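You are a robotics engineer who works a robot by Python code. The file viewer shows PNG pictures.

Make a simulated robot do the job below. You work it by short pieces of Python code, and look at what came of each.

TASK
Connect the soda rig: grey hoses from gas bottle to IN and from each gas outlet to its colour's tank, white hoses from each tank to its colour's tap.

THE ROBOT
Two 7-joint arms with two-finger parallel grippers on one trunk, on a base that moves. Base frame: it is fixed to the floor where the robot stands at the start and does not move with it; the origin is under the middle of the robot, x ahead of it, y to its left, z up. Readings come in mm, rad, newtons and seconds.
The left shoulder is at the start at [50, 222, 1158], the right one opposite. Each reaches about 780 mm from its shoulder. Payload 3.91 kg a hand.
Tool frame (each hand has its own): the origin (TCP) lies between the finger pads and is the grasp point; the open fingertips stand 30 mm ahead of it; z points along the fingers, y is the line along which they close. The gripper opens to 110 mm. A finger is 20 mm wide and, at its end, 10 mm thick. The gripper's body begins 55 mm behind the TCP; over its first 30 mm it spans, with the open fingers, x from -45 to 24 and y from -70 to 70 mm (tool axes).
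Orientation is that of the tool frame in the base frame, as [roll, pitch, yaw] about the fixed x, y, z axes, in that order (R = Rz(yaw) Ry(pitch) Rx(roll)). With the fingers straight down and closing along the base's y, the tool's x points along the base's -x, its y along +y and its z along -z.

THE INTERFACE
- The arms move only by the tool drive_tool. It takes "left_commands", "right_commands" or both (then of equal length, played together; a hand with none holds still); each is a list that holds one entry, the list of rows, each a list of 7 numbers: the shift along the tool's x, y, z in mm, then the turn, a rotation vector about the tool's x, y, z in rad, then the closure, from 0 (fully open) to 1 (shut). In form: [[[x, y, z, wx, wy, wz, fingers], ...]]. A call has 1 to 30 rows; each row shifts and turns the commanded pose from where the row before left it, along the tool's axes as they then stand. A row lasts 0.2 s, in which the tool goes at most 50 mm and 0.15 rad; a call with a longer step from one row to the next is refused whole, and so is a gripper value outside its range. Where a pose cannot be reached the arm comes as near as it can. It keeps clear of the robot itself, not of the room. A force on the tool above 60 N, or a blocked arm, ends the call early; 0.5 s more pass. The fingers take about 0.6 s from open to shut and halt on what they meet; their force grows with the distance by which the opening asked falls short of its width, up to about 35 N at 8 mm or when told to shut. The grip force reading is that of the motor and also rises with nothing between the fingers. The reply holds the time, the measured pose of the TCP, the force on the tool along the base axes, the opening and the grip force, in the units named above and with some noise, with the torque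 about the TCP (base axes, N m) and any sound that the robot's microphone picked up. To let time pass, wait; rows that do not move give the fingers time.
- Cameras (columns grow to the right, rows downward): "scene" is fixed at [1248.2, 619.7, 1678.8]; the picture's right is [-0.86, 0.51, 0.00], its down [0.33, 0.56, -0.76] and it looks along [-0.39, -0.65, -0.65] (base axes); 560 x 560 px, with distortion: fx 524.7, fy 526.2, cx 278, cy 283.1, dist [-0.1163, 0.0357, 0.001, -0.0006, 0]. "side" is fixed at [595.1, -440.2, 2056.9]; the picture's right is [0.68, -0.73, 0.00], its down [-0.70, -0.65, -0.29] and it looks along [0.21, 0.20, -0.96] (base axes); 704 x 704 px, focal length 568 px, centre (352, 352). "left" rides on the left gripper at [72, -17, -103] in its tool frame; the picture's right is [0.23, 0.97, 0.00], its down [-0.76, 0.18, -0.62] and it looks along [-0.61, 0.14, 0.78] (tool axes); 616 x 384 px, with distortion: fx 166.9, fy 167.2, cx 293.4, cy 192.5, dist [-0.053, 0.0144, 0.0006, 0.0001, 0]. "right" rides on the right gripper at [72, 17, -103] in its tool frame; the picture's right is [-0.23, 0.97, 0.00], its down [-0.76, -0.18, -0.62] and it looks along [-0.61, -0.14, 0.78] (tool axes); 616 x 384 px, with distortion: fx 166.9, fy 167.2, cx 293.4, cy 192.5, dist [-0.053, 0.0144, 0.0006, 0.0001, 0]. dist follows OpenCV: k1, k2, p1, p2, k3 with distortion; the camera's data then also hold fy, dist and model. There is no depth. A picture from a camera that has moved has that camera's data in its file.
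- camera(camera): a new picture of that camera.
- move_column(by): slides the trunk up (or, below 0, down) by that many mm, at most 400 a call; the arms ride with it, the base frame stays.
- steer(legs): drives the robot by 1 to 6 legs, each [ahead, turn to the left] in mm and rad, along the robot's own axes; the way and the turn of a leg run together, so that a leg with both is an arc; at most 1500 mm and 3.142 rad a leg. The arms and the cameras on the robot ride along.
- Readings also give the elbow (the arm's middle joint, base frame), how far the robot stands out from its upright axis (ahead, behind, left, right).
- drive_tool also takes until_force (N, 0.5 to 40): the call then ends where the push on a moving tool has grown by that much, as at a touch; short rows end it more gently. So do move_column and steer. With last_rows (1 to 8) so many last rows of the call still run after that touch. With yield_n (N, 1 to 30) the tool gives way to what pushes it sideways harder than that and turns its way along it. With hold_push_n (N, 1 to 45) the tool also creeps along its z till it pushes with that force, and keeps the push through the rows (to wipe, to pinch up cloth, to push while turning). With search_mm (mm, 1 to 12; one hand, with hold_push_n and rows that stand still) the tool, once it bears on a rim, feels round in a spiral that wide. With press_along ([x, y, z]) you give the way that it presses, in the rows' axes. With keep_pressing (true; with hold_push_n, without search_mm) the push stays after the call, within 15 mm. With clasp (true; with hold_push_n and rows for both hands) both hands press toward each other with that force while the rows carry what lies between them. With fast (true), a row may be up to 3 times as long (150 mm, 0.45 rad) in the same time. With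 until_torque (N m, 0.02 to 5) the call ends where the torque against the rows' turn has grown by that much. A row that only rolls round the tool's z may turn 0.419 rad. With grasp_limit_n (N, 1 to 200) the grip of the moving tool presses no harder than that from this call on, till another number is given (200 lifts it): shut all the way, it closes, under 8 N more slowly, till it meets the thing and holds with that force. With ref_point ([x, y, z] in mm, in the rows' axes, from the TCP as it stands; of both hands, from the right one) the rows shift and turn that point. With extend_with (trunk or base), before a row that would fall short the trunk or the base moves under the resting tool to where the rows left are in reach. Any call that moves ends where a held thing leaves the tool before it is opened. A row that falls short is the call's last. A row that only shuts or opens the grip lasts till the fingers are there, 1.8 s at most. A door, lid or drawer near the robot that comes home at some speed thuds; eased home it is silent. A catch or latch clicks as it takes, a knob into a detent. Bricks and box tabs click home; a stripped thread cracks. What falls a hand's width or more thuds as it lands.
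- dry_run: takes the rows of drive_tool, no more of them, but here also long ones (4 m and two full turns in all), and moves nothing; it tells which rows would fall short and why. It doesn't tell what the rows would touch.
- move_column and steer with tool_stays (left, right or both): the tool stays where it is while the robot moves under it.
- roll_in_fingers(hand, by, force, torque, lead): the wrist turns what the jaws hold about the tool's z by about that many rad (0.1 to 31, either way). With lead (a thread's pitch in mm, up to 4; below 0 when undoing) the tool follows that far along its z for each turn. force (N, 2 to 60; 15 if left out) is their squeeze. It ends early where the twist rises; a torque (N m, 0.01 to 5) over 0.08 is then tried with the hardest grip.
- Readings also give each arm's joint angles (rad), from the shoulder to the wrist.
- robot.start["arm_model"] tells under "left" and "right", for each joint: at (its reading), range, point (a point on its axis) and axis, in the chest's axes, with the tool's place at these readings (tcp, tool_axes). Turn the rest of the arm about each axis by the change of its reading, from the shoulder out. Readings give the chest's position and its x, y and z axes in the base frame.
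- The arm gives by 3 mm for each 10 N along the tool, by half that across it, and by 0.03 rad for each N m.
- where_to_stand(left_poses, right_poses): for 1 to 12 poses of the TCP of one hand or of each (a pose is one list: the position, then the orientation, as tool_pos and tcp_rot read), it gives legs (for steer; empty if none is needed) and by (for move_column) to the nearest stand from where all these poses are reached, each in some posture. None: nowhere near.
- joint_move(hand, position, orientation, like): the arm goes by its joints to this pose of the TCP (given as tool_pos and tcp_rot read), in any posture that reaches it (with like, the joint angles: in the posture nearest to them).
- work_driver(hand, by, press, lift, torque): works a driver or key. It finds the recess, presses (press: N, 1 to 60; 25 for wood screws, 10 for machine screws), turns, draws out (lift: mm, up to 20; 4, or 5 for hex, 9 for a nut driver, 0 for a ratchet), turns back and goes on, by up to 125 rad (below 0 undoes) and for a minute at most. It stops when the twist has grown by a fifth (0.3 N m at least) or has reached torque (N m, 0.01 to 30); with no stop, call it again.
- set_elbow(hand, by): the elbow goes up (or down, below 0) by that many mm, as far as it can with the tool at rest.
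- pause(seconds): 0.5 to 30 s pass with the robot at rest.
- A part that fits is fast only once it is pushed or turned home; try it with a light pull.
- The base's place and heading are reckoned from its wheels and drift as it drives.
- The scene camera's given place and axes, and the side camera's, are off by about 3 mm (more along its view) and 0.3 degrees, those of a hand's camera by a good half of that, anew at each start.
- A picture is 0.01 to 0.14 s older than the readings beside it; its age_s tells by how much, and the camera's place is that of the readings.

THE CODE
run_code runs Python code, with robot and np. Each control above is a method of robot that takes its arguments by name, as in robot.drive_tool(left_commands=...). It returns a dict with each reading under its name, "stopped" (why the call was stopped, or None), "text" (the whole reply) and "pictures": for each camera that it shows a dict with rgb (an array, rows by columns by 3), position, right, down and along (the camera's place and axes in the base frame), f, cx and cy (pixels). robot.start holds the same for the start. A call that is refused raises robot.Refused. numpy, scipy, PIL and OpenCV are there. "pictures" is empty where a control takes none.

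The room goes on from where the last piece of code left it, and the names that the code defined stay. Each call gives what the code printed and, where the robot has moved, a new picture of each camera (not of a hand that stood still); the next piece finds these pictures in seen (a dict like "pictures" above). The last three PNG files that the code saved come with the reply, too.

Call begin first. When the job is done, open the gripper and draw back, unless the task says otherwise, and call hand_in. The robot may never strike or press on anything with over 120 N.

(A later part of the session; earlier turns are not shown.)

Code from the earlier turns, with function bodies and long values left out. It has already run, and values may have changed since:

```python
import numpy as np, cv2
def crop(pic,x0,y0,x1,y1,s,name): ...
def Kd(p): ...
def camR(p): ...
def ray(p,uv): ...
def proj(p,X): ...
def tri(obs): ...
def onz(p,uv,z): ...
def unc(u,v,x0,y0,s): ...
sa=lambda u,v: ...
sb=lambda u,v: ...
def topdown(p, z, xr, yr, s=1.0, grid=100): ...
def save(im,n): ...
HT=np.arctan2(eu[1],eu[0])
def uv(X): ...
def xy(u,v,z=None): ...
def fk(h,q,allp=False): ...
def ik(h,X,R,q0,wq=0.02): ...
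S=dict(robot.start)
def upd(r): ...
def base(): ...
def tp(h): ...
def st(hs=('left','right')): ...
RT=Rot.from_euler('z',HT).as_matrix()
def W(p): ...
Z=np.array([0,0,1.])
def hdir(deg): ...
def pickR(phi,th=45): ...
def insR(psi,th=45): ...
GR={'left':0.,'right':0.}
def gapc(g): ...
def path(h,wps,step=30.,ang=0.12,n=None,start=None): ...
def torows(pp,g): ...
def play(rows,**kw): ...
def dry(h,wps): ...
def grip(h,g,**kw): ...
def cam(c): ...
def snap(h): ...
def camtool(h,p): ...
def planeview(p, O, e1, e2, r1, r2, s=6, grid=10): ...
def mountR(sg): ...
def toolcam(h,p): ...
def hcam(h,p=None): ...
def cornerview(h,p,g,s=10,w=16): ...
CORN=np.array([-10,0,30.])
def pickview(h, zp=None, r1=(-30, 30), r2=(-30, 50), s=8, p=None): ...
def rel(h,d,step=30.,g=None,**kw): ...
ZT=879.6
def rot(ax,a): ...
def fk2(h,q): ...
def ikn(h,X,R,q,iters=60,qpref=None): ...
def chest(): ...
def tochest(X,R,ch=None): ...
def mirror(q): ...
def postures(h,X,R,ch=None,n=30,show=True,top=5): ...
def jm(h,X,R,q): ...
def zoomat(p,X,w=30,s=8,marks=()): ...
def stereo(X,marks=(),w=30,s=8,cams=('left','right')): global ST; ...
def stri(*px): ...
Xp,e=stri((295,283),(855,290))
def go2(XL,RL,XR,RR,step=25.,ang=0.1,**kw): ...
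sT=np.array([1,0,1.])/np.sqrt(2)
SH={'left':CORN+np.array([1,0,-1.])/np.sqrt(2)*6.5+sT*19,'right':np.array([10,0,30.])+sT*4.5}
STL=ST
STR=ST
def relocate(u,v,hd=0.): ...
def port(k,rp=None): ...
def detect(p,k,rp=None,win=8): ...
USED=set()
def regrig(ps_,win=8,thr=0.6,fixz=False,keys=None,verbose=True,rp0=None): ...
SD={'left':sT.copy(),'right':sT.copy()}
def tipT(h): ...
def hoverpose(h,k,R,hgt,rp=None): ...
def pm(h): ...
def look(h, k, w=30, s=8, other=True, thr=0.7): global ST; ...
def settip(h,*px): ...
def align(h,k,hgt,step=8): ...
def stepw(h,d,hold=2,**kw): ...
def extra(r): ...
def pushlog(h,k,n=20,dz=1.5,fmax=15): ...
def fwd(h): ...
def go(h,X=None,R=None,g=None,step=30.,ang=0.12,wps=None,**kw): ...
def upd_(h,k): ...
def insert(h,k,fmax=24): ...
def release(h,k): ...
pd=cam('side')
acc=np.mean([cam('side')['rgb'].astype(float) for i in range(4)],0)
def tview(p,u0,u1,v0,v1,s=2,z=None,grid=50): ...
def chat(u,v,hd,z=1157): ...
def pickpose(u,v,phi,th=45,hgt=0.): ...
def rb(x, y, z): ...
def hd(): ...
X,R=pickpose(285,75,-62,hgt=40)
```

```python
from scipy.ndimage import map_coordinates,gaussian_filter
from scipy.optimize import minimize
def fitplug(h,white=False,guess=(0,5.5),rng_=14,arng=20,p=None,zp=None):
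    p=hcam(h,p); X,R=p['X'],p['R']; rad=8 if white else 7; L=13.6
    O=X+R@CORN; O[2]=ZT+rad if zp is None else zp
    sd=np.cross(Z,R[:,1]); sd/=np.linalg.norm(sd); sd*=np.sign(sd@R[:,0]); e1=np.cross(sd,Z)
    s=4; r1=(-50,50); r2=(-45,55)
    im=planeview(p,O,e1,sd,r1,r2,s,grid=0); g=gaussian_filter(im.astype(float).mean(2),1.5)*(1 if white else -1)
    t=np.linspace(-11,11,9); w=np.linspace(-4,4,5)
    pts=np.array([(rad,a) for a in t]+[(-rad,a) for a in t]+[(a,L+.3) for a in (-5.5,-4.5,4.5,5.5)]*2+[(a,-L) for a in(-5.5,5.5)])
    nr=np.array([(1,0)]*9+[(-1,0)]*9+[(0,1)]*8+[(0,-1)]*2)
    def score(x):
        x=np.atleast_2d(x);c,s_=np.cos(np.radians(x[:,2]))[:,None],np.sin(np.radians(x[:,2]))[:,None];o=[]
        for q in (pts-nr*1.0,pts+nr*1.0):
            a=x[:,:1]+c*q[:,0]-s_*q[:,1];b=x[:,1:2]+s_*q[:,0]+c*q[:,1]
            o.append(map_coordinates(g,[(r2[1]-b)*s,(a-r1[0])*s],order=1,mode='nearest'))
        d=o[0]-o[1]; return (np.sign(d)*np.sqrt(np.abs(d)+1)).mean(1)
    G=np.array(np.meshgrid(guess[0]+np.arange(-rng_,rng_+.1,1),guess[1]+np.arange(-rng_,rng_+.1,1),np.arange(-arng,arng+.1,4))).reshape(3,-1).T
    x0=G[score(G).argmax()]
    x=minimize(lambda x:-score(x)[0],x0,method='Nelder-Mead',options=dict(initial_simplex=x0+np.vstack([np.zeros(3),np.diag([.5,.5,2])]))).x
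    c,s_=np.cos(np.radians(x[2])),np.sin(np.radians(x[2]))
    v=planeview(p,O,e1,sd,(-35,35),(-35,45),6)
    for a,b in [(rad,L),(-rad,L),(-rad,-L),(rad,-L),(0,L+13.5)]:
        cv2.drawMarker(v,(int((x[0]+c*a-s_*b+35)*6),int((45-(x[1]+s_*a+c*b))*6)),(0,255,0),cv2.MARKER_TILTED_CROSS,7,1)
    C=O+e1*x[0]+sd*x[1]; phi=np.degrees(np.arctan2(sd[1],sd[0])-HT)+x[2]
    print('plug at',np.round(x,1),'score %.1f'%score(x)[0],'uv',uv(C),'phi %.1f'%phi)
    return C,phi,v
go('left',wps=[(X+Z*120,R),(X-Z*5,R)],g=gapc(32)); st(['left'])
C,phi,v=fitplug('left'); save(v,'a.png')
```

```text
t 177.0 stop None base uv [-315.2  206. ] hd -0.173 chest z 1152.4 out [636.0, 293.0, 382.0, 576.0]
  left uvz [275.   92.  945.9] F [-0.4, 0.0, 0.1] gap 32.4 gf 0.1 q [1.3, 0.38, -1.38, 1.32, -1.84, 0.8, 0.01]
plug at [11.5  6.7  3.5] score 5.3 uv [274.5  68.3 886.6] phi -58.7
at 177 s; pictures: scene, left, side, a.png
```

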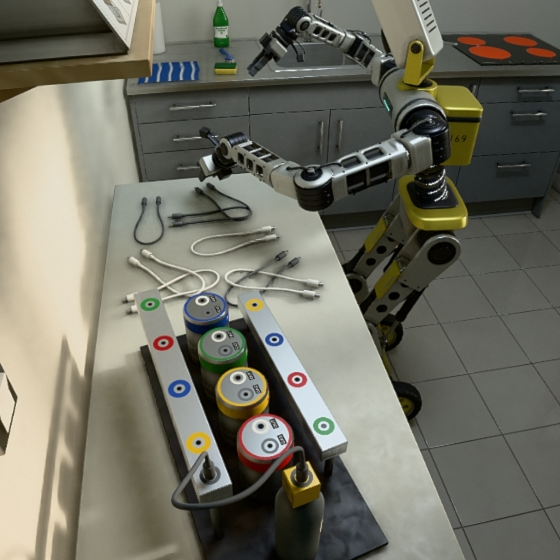

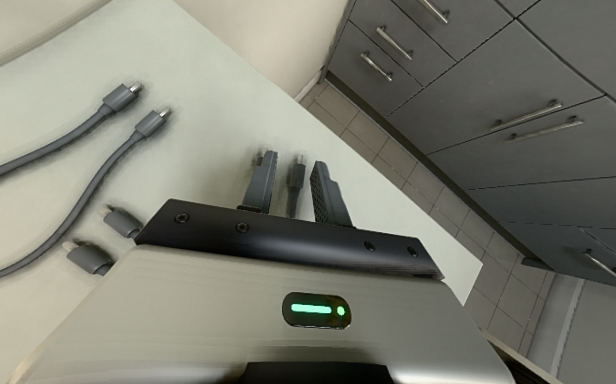

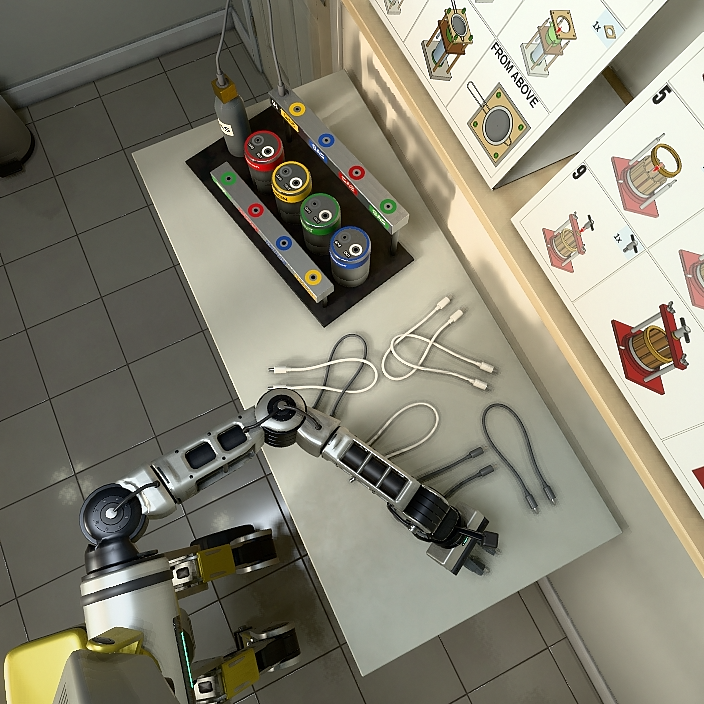

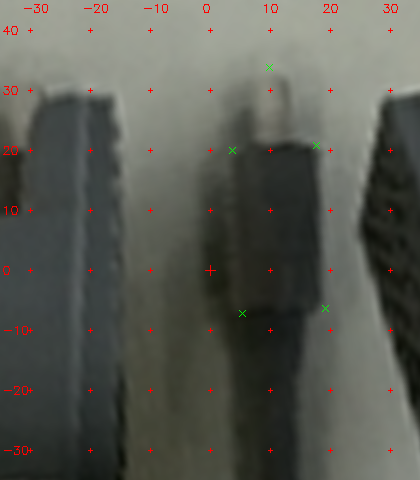

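```python
def overplug(h,C,phi,hgt,th=45,back=5.5):
    R=pickR(phi,th); Xc=C-hdir(phi)*back; Xc[2]=ZT+hgt
    go(h,Xc-R@CORN,R,step=12)
def touchgrasp(h):
    X,R=tp(h); hg=(X+R@CORN)[2]-ZT
    if hg>6: rel(h,-Z*(hg-5),step=6)
    X,R=tp(h)
    r=upd(robot.drive_tool(**{h+'_commands':[torows(path(h,[(X-Z*12,R)],step=1.0),GR[h])]},until_force=3))
    X,R=tp(h); print('touch' if r['stopped'] else 'NO TOUCH','corner z %.1f'%(X+R@CORN)[2],S[h+'_ft_force'])
    if S[h+'_ft_force'][2]>1.5: stepw(h,Z*(0.3+S[h+'_ft_force'][2]*0.4))
    else: stepw(h,Z*0.3)
    grip(h,1.0); print('gap',S[h+'_finger_gap'],S[h+'_ft_force'])
def heldview(h,rad=7):
    X,R=tp(h); O=X+R@(CORN+np.array([1,0,-1.])/np.sqrt(2)*(rad-.5))
    return planeview(hcam(h),O,R[:,1],R@sT,(-25,25),(-20,40),8)
overplug('left',C,-60,14)
C,phi,v=fitplug('left',rng_=5,arng=8)
overplug('left',C,(phi-60)/2,8)
touchgrasp('left')
rel('left',Z*30,step=10)
save(np.hstack([v,heldview('left')]),'a.png')
```

```text
plug at [-1.1 12.3 -6.9] score 3.4 uv [278.7  63.6 886.6] phi -66.7
touch corner z 880.5 [-0.6, -0.6, 0.5]
gap 13.4 [-0.8, 0.0, 0.1]
at 183 s; pictures: scene, left, side, a.png
```

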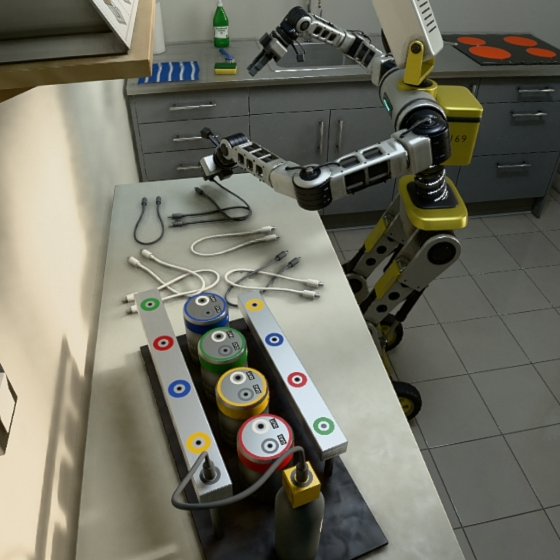

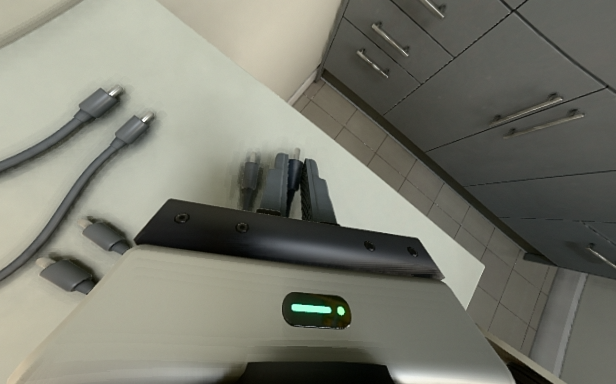

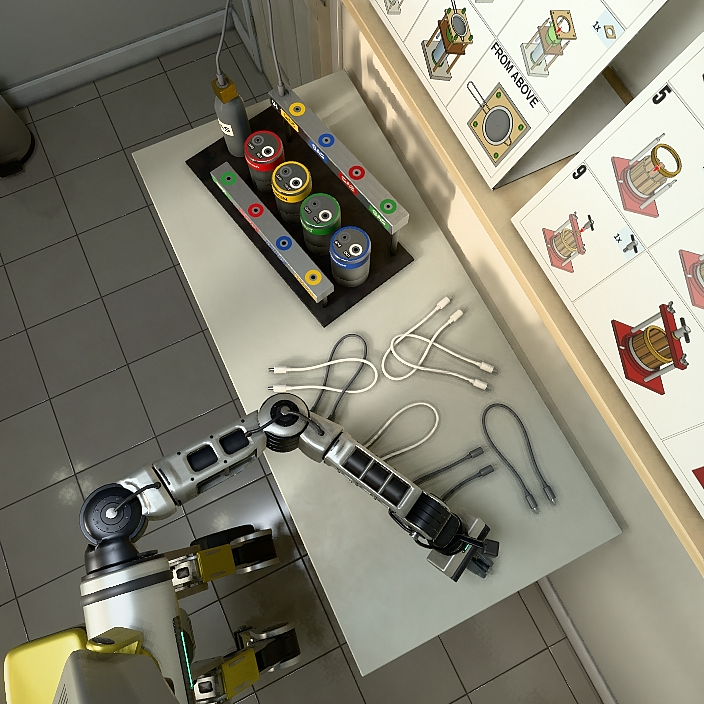

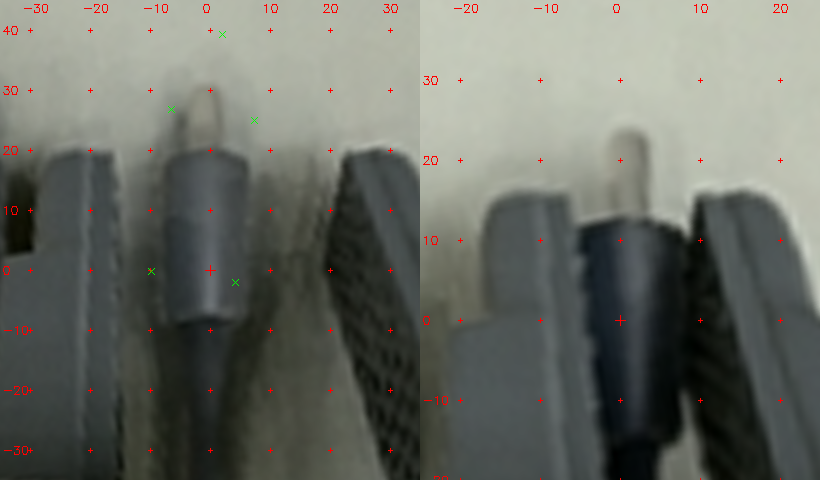

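```python
rel('left',-Z*29.5,step=8); grip('left',gapc(28))
X,R=tp('left'); sd=hdir(-63)
go('left',X+Z*3-sd*7.3,pickR(-61),step=5)
a=pickview('left',r1=(-25,25),r2=(-20,40))
touchgrasp('left'); rel('left',Z*30,step=10)
save(np.hstack([a,heldview('left')]),'a.png')
```

```text
touch corner z 879.8 [0.5, 0.0, 1.9]
gap 13.4 [-0.3, -0.4, 0.1]
at 191 s; pictures: scene, left, side, a.png
```

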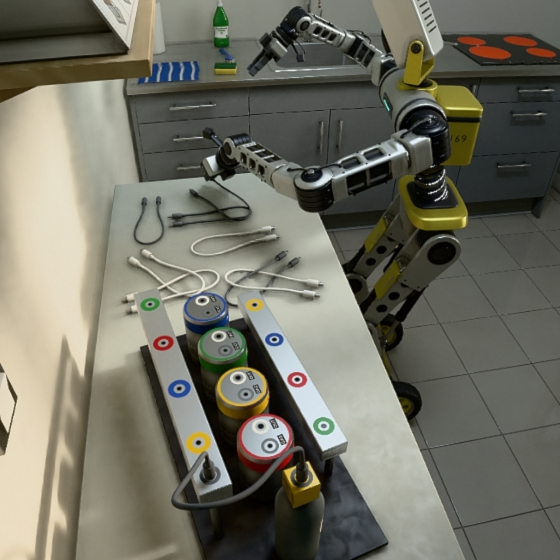

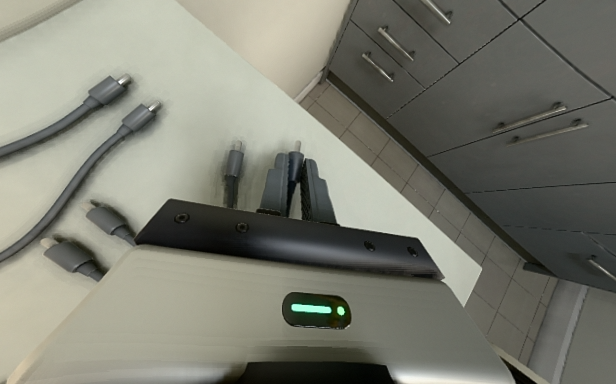

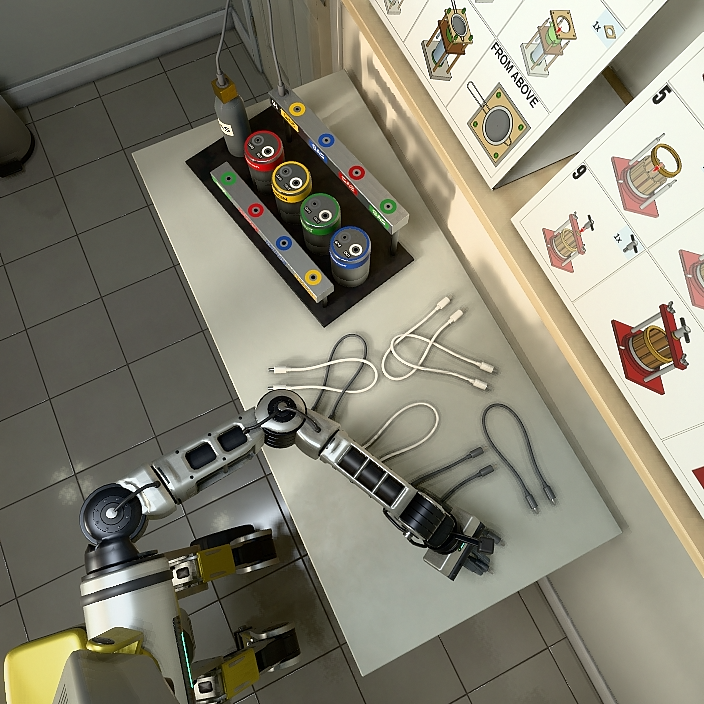

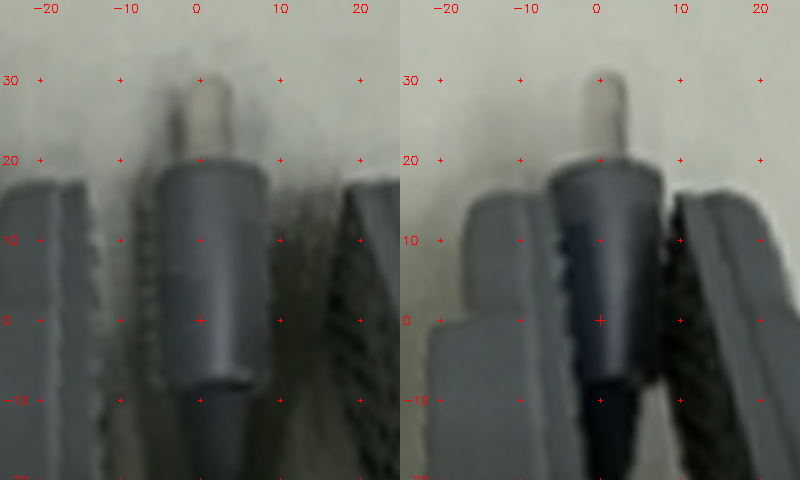

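```python
NV=np.array([1,0,-1.])/np.sqrt(2)
SH['left']=CORN+NV*6.5+sT*18.2
X,R=tp('left')
go('left',W([220,150,1130]),R,step=12); st(['left'])
def scz(x0=110,y0=60,x1=360,y1=310,s=4,n='a.png'): crop(cam('scene'),x0,y0,x1,y1,s,n)
scz()
```

```text
t 195.2 stop None base uv [-315.2  206. ] hd -0.173 chest z 1152.4 out [564.0, 293.0, 442.0, 576.0]
  left uvz [ 219.1  150.4 1128.6] F [0.9, 0.4, -0.8] gap 13.4 gf 35.4 q [1.57, 0.59, -1.2, 1.67, -1.69, 1.17, 0.2]
at 195 s; pictures: scene, left, side, a.png
```

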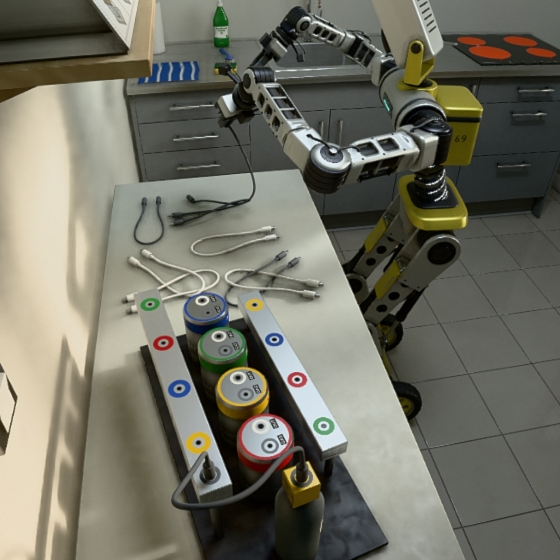

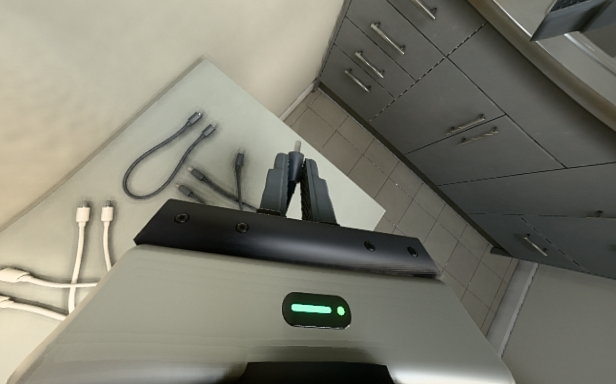

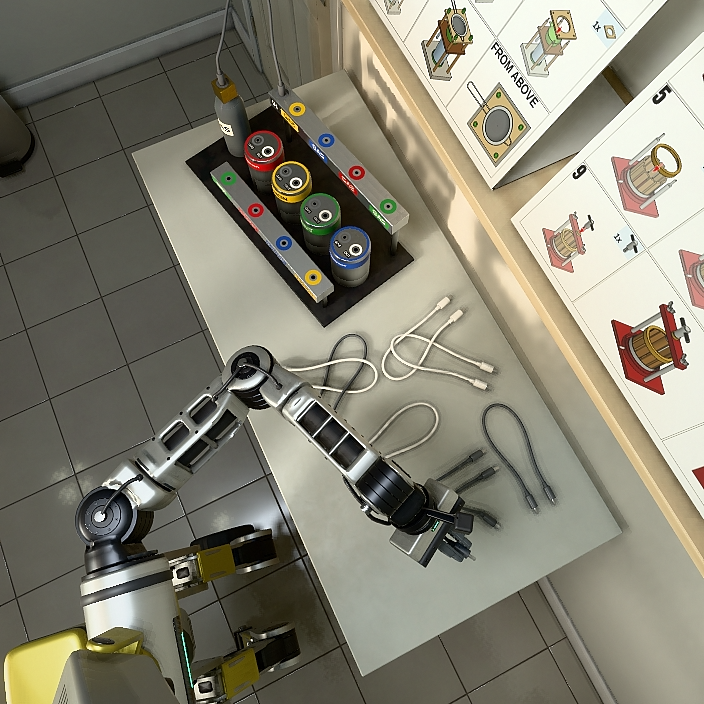

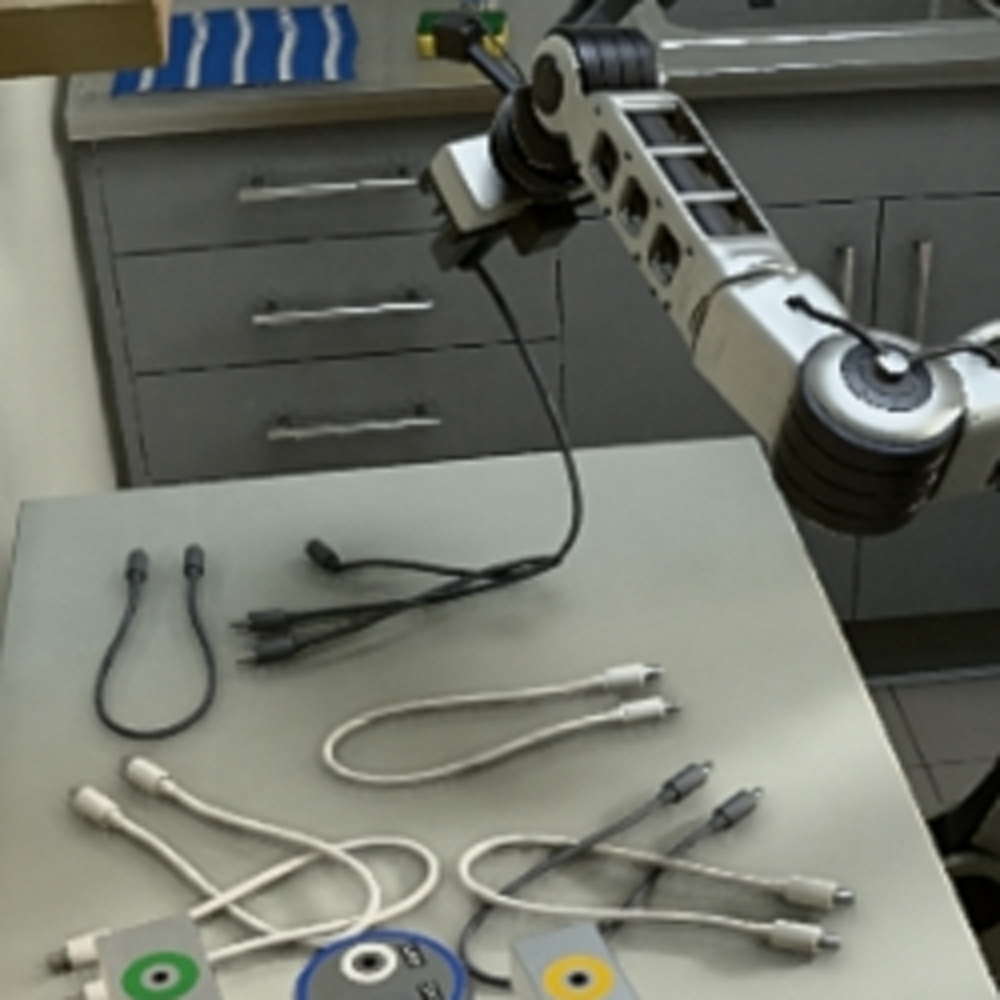

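```python
go('left',W([200,150,1230]),R,step=8); 
a=cam('scene')['rgb'][40:270,140:300]
go('left',W([170,150,1330]),R,step=8); upd(robot.pause(seconds=1)); st(['left'])
b=cam('scene')['rgb'][40:270,140:300]
save(cv2.resize(np.hstack([a,b]),None,fx=3.5,fy=3.5,interpolation=cv2.INTER_CUBIC),'a.png')
```

```text
t 202.9 stop None base uv [-315.2  206. ] hd -0.173 chest z 1158.8 out [517.0, 293.0, 402.0, 576.0]
  left uvz [ 171.6  149.9 1330.7] F [-0.3, 0.0, 0.2] gap 13.4 gf 35.0 q [1.97, 0.42, -1.07, 1.39, -1.44, 1.5, 0.23]
at 203 s; pictures: scene, left, side, a.png
```

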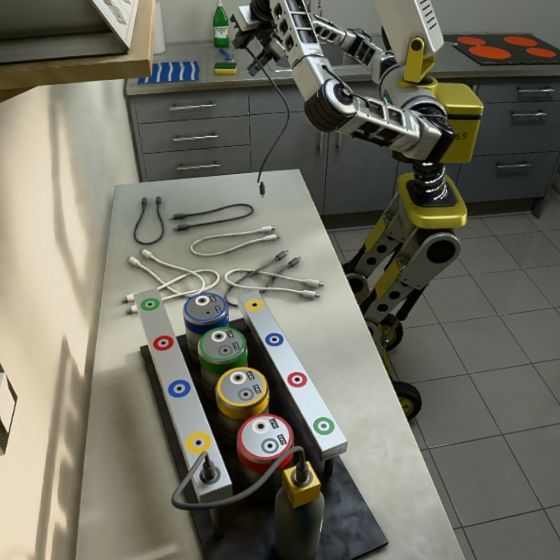

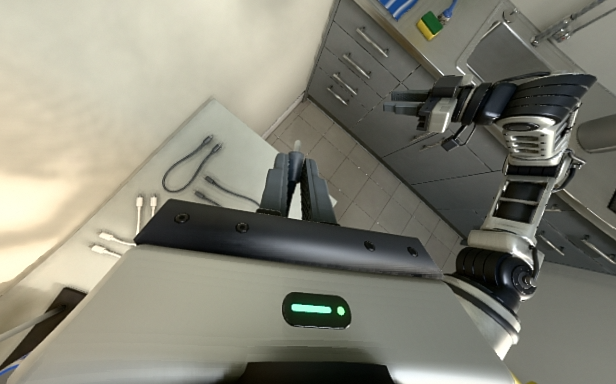

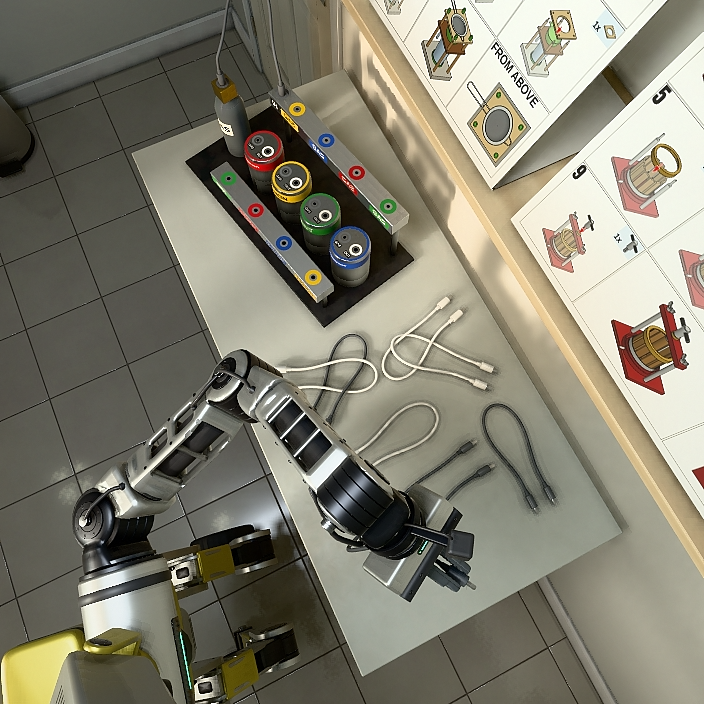

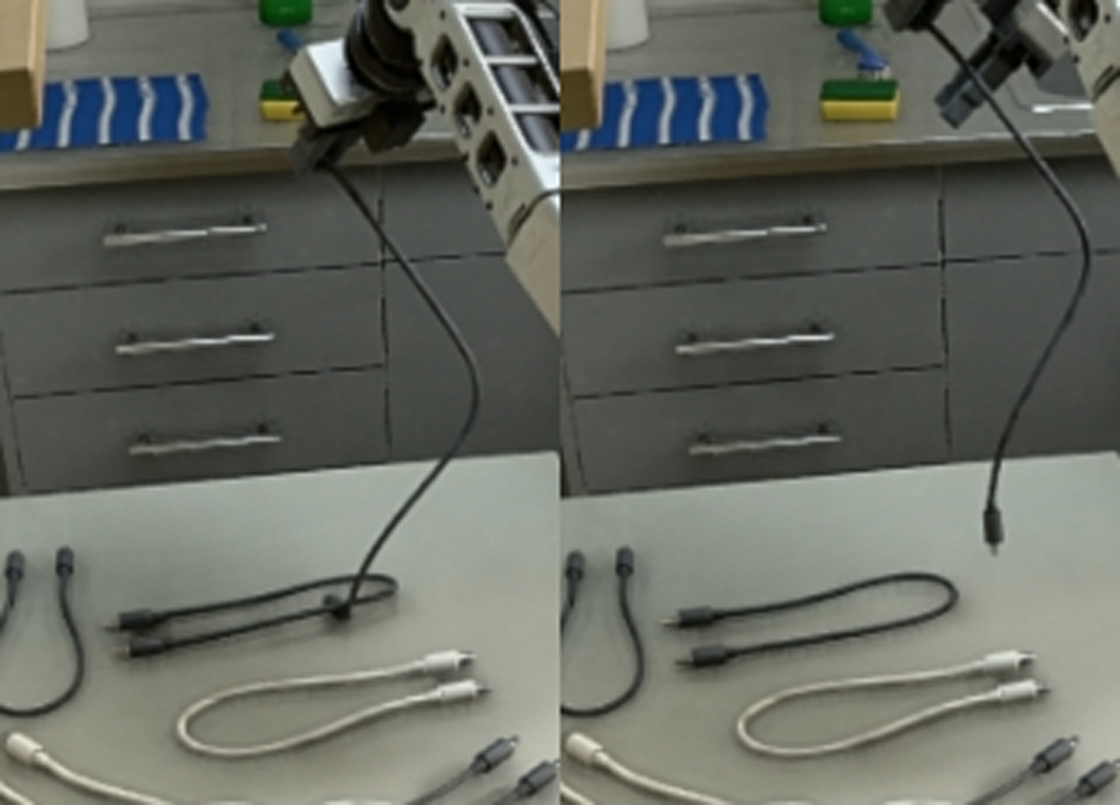

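```python
def present():
    go('left',rb(454,-44,1320),insR(hd()-25),step=20,ang=0.08)
    go('right',rb(490,-190,1045),insR(hd()+25),g=gapc(50)); upd(robot.pause(seconds=2)); st()
    global Xp
    Xp=rb(595,-72,1023)
    save(stereo(Xp,[Xp],w=48,s=6),'a.png')
present()
```

```text
t 217.4 stop None base uv [-315.2  206. ] hd -0.173 chest z 1153.0 out [528.0, 293.0, 332.0, 544.0]
  left uvz [ 124.2   84.1 1320.1] F [0.0, 0.5, -0.5] gap 13.5 gf 34.8 q [2.13, 0.21, -1.21, 1.48, -1.67, 1.58, -2.24]
  right uvz [ 134.2  -66.  1046. ] F [0.0, -0.2, 0.3] gap 49.8 gf 0.1 q [1.38, 1.1, -1.25, 2.13, 1.12, -1.09, 0.66]
at 218 s; pictures: scene, right, left, side, a.png
```

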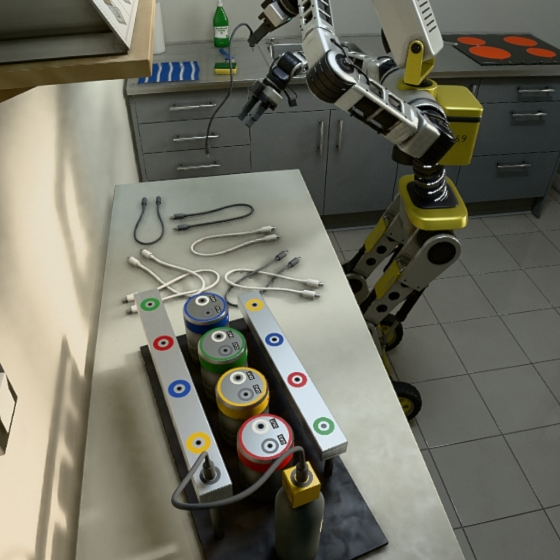

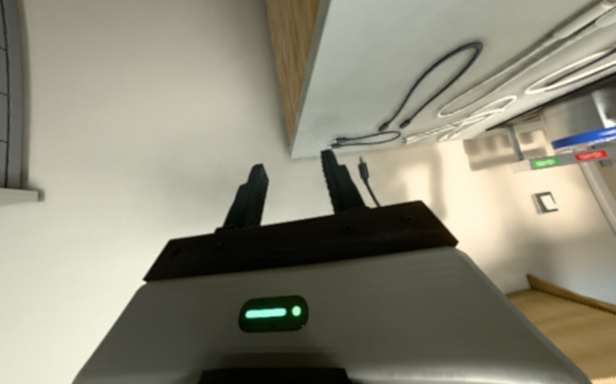

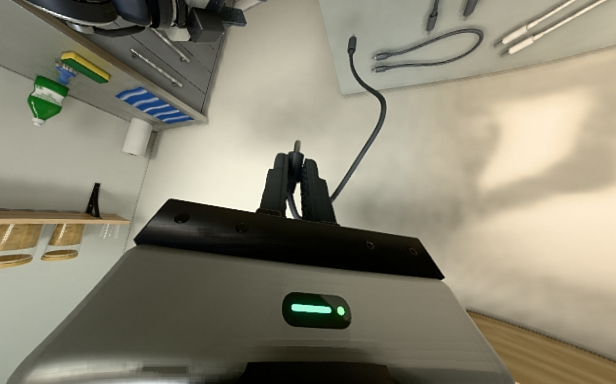

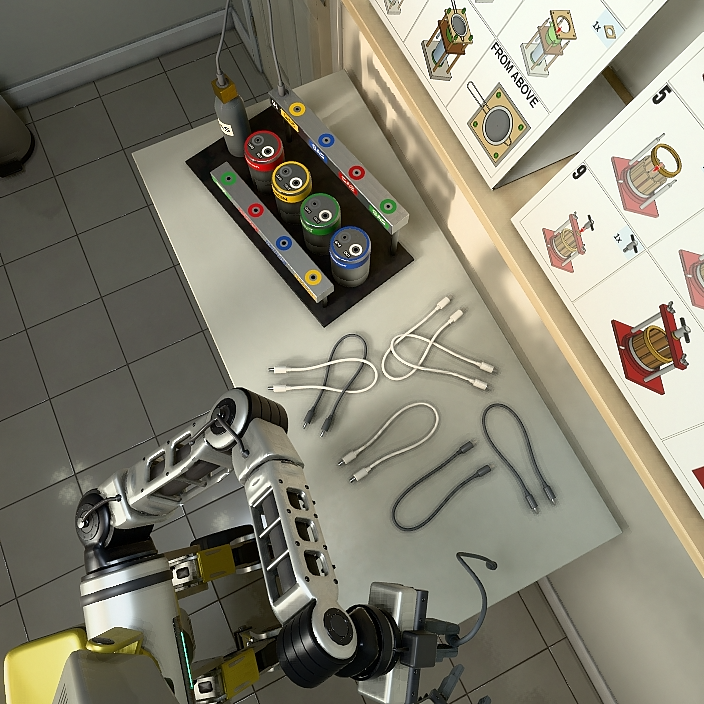

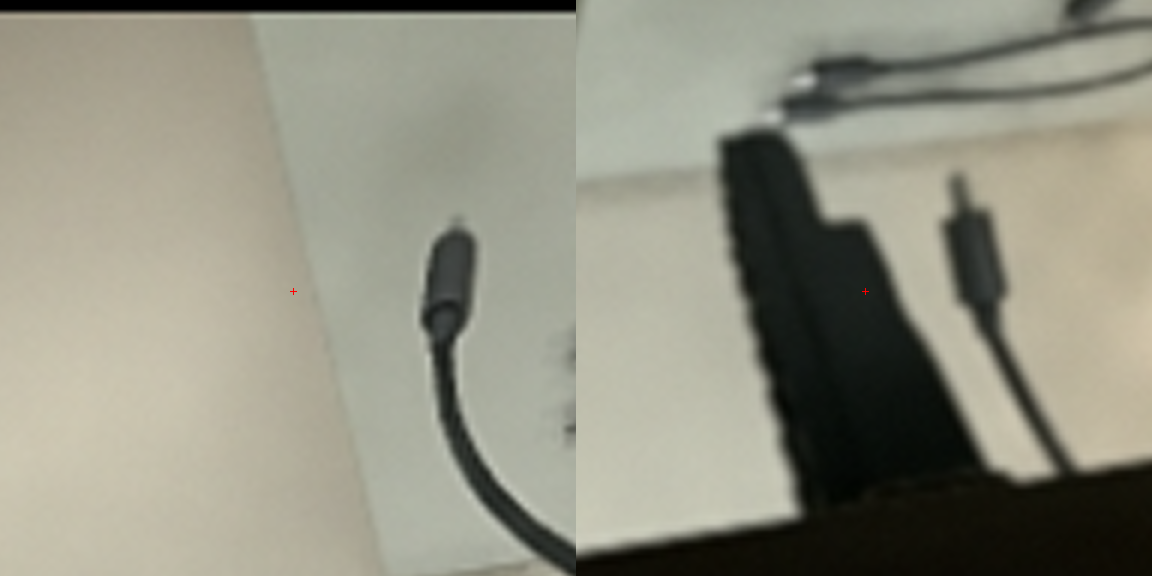

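```python
Xp,e=stri((450,281),(974,257)); Xt,e2=stri((458,220),(957,175)); Xb,e3=stri((442,318),(984,303))
ax=Xt-Xb; print(uv(Xp),e,np.linalg.norm(ax),np.round(RT.T@ax/np.linalg.norm(ax),3).tolist())
GC=np.array([10,0,30.])+sT*(4.5-13.6)
def airpre(h,Xp,psi,back=30,R=None):
    R=insR(psi) if R is None else R; Xg=Xp-R@GC; AG[h]=R
    go(h,wps=[(Xg-hdir(psi)*(back+35),R),(Xg-hdir(psi)*back,R)],step=20); upd(robot.pause(seconds=0.5))
    ax=R@sT
    save(stereo(Xp,[Xp-ax*13.6,Xp,Xp+ax*13.6,Xp+ax*27],w=29,s=10),'a.png')
AG={}
airpre('right',Xp,hd()+25,35); st(['right'])
```

```text
[ 277.5   76.8 1013.8] [np.float64(0.5214179937204793), np.float64(0.5214179937204291)] 38.93266640752568 [0.032, 0.025, -0.999]
t 224.3 stop None base uv [-315.2  206. ] hd -0.173 chest z 1153.4 out [599.0, 293.0, 332.0, 422.0]
  right uvz [ 230.8   65.4 1032.3] F [0.2, -0.4, 0.0] gap 49.8 gf 0.0 q [1.41, 0.54, -1.32, 1.75, 0.92, -1.18, 0.81]
at 225 s; pictures: scene, right, side, a.png
```

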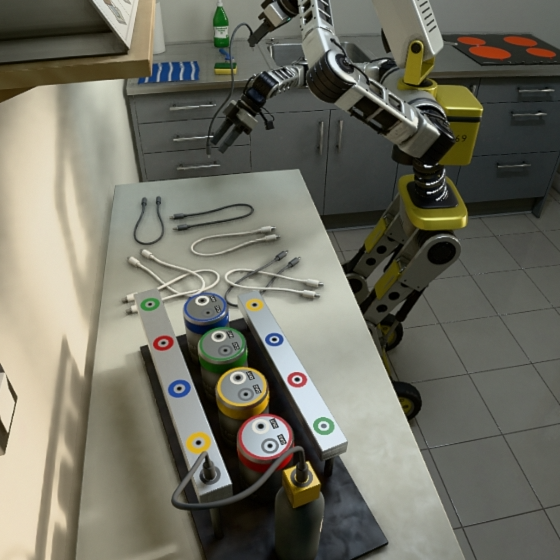

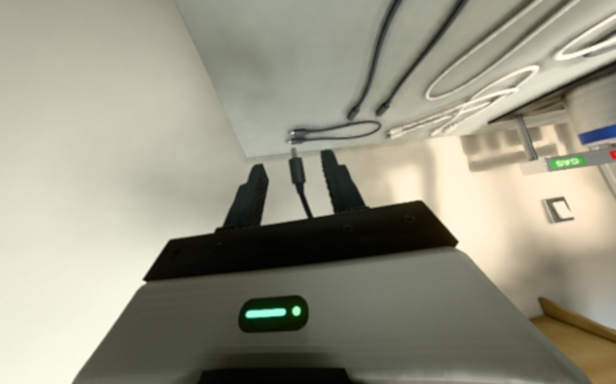

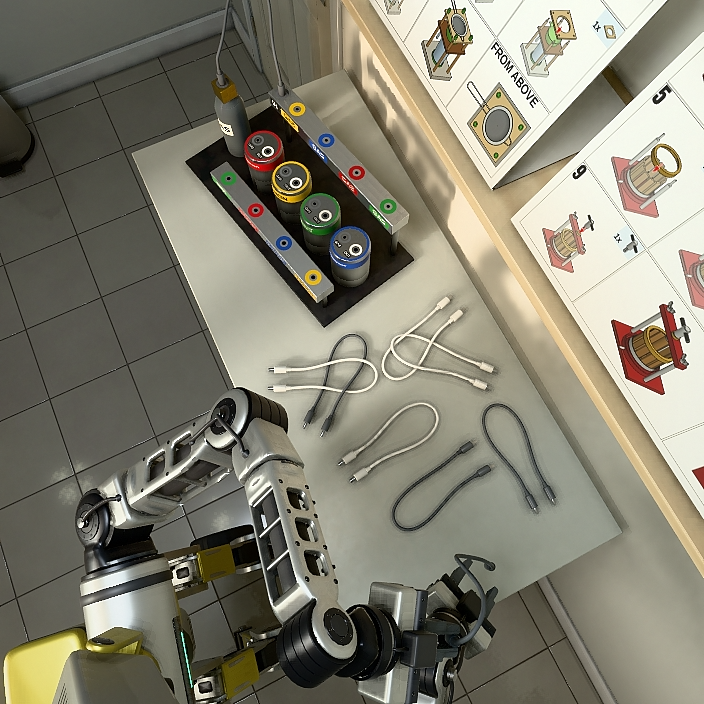

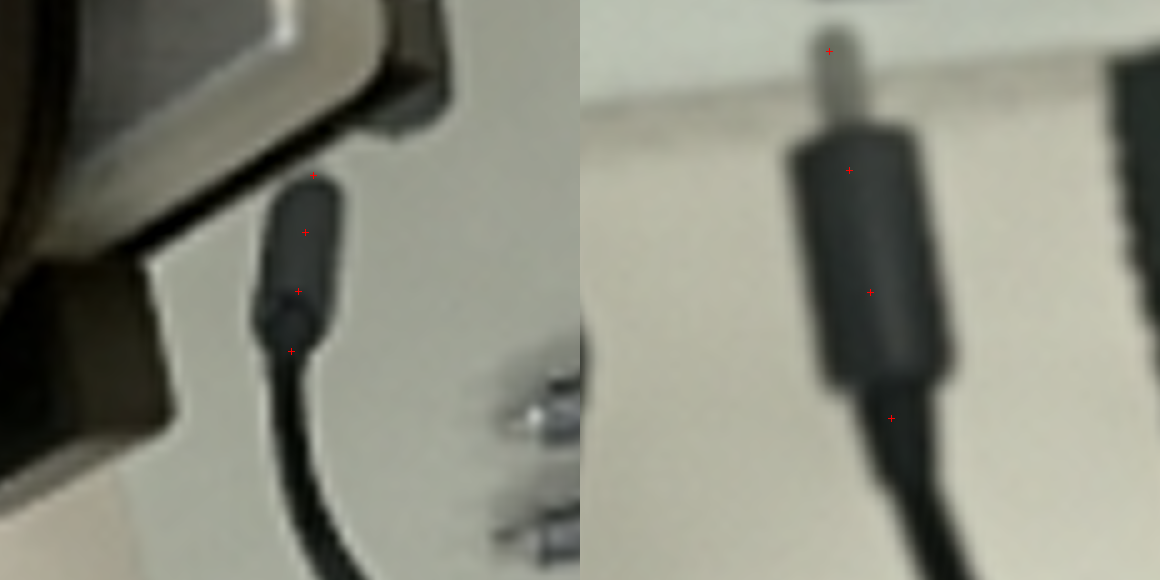

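```python
def insview(h,rad=7):
    # own camera, in the plane of the planned plug axis; origin = planned shoulder
    X,R=tp(h); O=X+R@(GC+sT*13.6)
    return planeview(hcam(h),O,R[:,1],R@sT,(-25,25),(-35,25),8)
def airin(h,Xp):
    R=AG[h]; go(h,Xp-R@GC,R,step=10,g=gapc(36)); upd(robot.pause(seconds=0.5))
Xp,e=stri((300,268),(870,262));print(uv(Xp),e)
airin('right',Xp); save(insview('right'),'a.png')
```

```text
[ 275.4   77.1 1011. ] [np.float64(0.059737736967220526), np.float64(0.059737736967246255)]
at 231 s; pictures: scene, right, side, a.png
```

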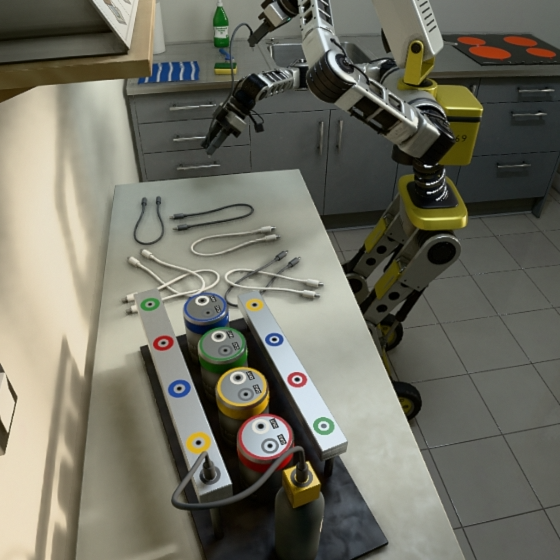

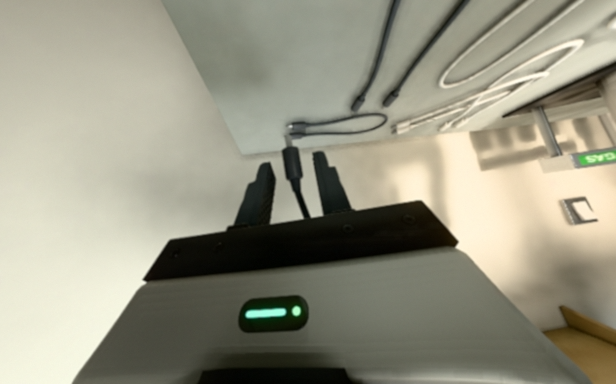

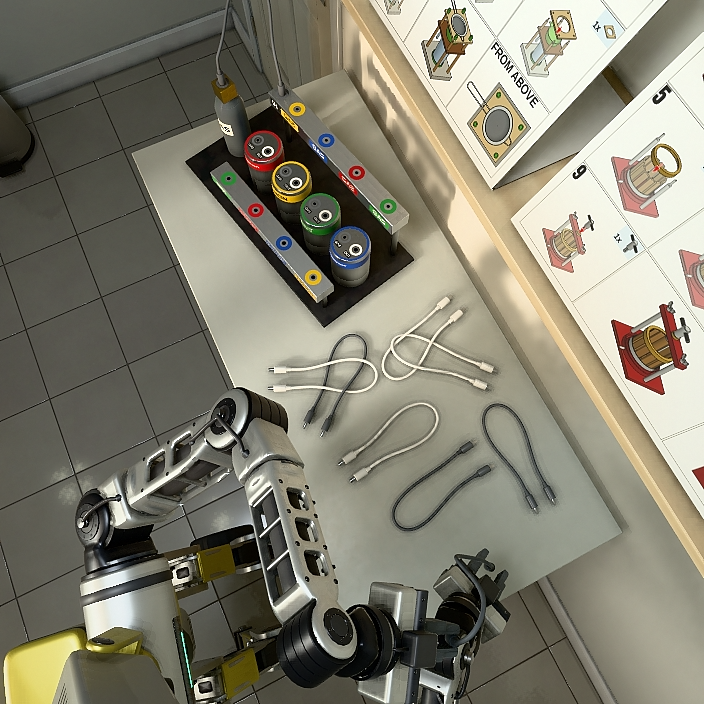

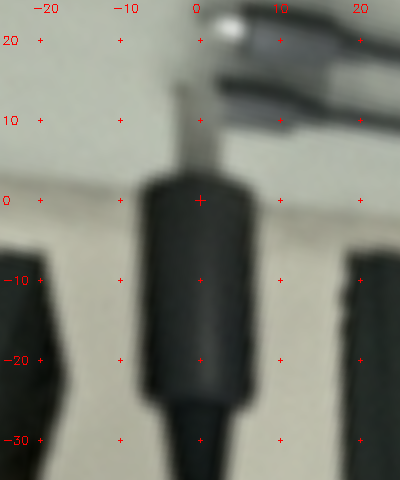

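```python
grip('right',1.0); print(S['right_finger_gap'])
SH['right']=GC+sT*(13.6+1.3); SD['right']=sT.copy(); SD['left']=sT.copy()
def carry(): go2(rb(525,95,1270),insR(hd()-25),rb(525,-95,1270),insR(hd()+25),step=20)
def cross():
    global STL,STR
    go2(rb(550,70,1200),insR(hd()-38),rb(550,-70,1200),insR(hd()+38),step=20)
    a=stereo(pm('left')[1],pm('left'),w=24,s=10); STL=ST
    b=stereo(pm('right')[1],pm('right'),w=24,s=10); STR=ST
    save(np.vstack([a,b]),'a.png')
cross(); carry()
relocate(-320,950); st()
pL=hcam('left');pR=hcam('right')
x=regrig([pL],win=20,thr=0.75); rigp=regrig([pL,pR],win=6,rp0=x)
```

```text
12.7
t 251.2 stop None base uv [-325.8  947.3] hd -0.01 chest z 1151.5 out [554.0, 293.0, 442.0, 435.0]
  left uvz [ 197.6 1034.6 1270.7] F [-0.3, 0.5, -1.8] gap 13.4 gf 34.8 q [1.94, 0.58, -1.21, 1.6, -1.7, 1.48, -2.52]
  right uvz [ 194.8  846.5 1269.1] F [0.4, -0.1, 0.0] gap 12.7 gf 34.9 q [1.87, 0.55, -1.1, 1.61, 1.37, -1.54, 0.62]
n 11 rig uvz [ 296.   864.  1014.5] yaw 10.70 rms 0.09 [('gB', 0.84), ('gR', 0.85), ('tY', 0.94), ('Rg', 0.92), ('Ro', 0.96), ('Yg', 0.93), ('Yo', 0.96), ('Gg', 0.93), ('Go', 0.97), ('Bg', 0.81), ('Bo', 0.95)]
n 25 rig uvz [ 297.   863.4 1014.5] yaw 10.49 rms 0.43 [('gY', 0.94), ('gB', 0.94), ('gR', 0.85), ('gG', 0.64), ('tY', 0.94), ('Rg', 0.93), ('Ro', 0.96), ('Yg', 0.93), ('Yo', 0.96), ('Gg', 0.92), ('Go', 0.97), ('Bg', 0.8), ('Bo', 0.95), ('gY', 0.85), ('gB', 0.85), ('gR', 0.88), ('gG', 0.85), ('Rg', 0.86), ('Ro', 0.96), ('Yg', 0.92), ('Yo', 0.96), ('Gg', 0.91), ('Go', 0.97), ('Bg', 0.92), ('Bo', 0.97)]
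at 251 s; pictures: scene, right, left, side, a.png
```

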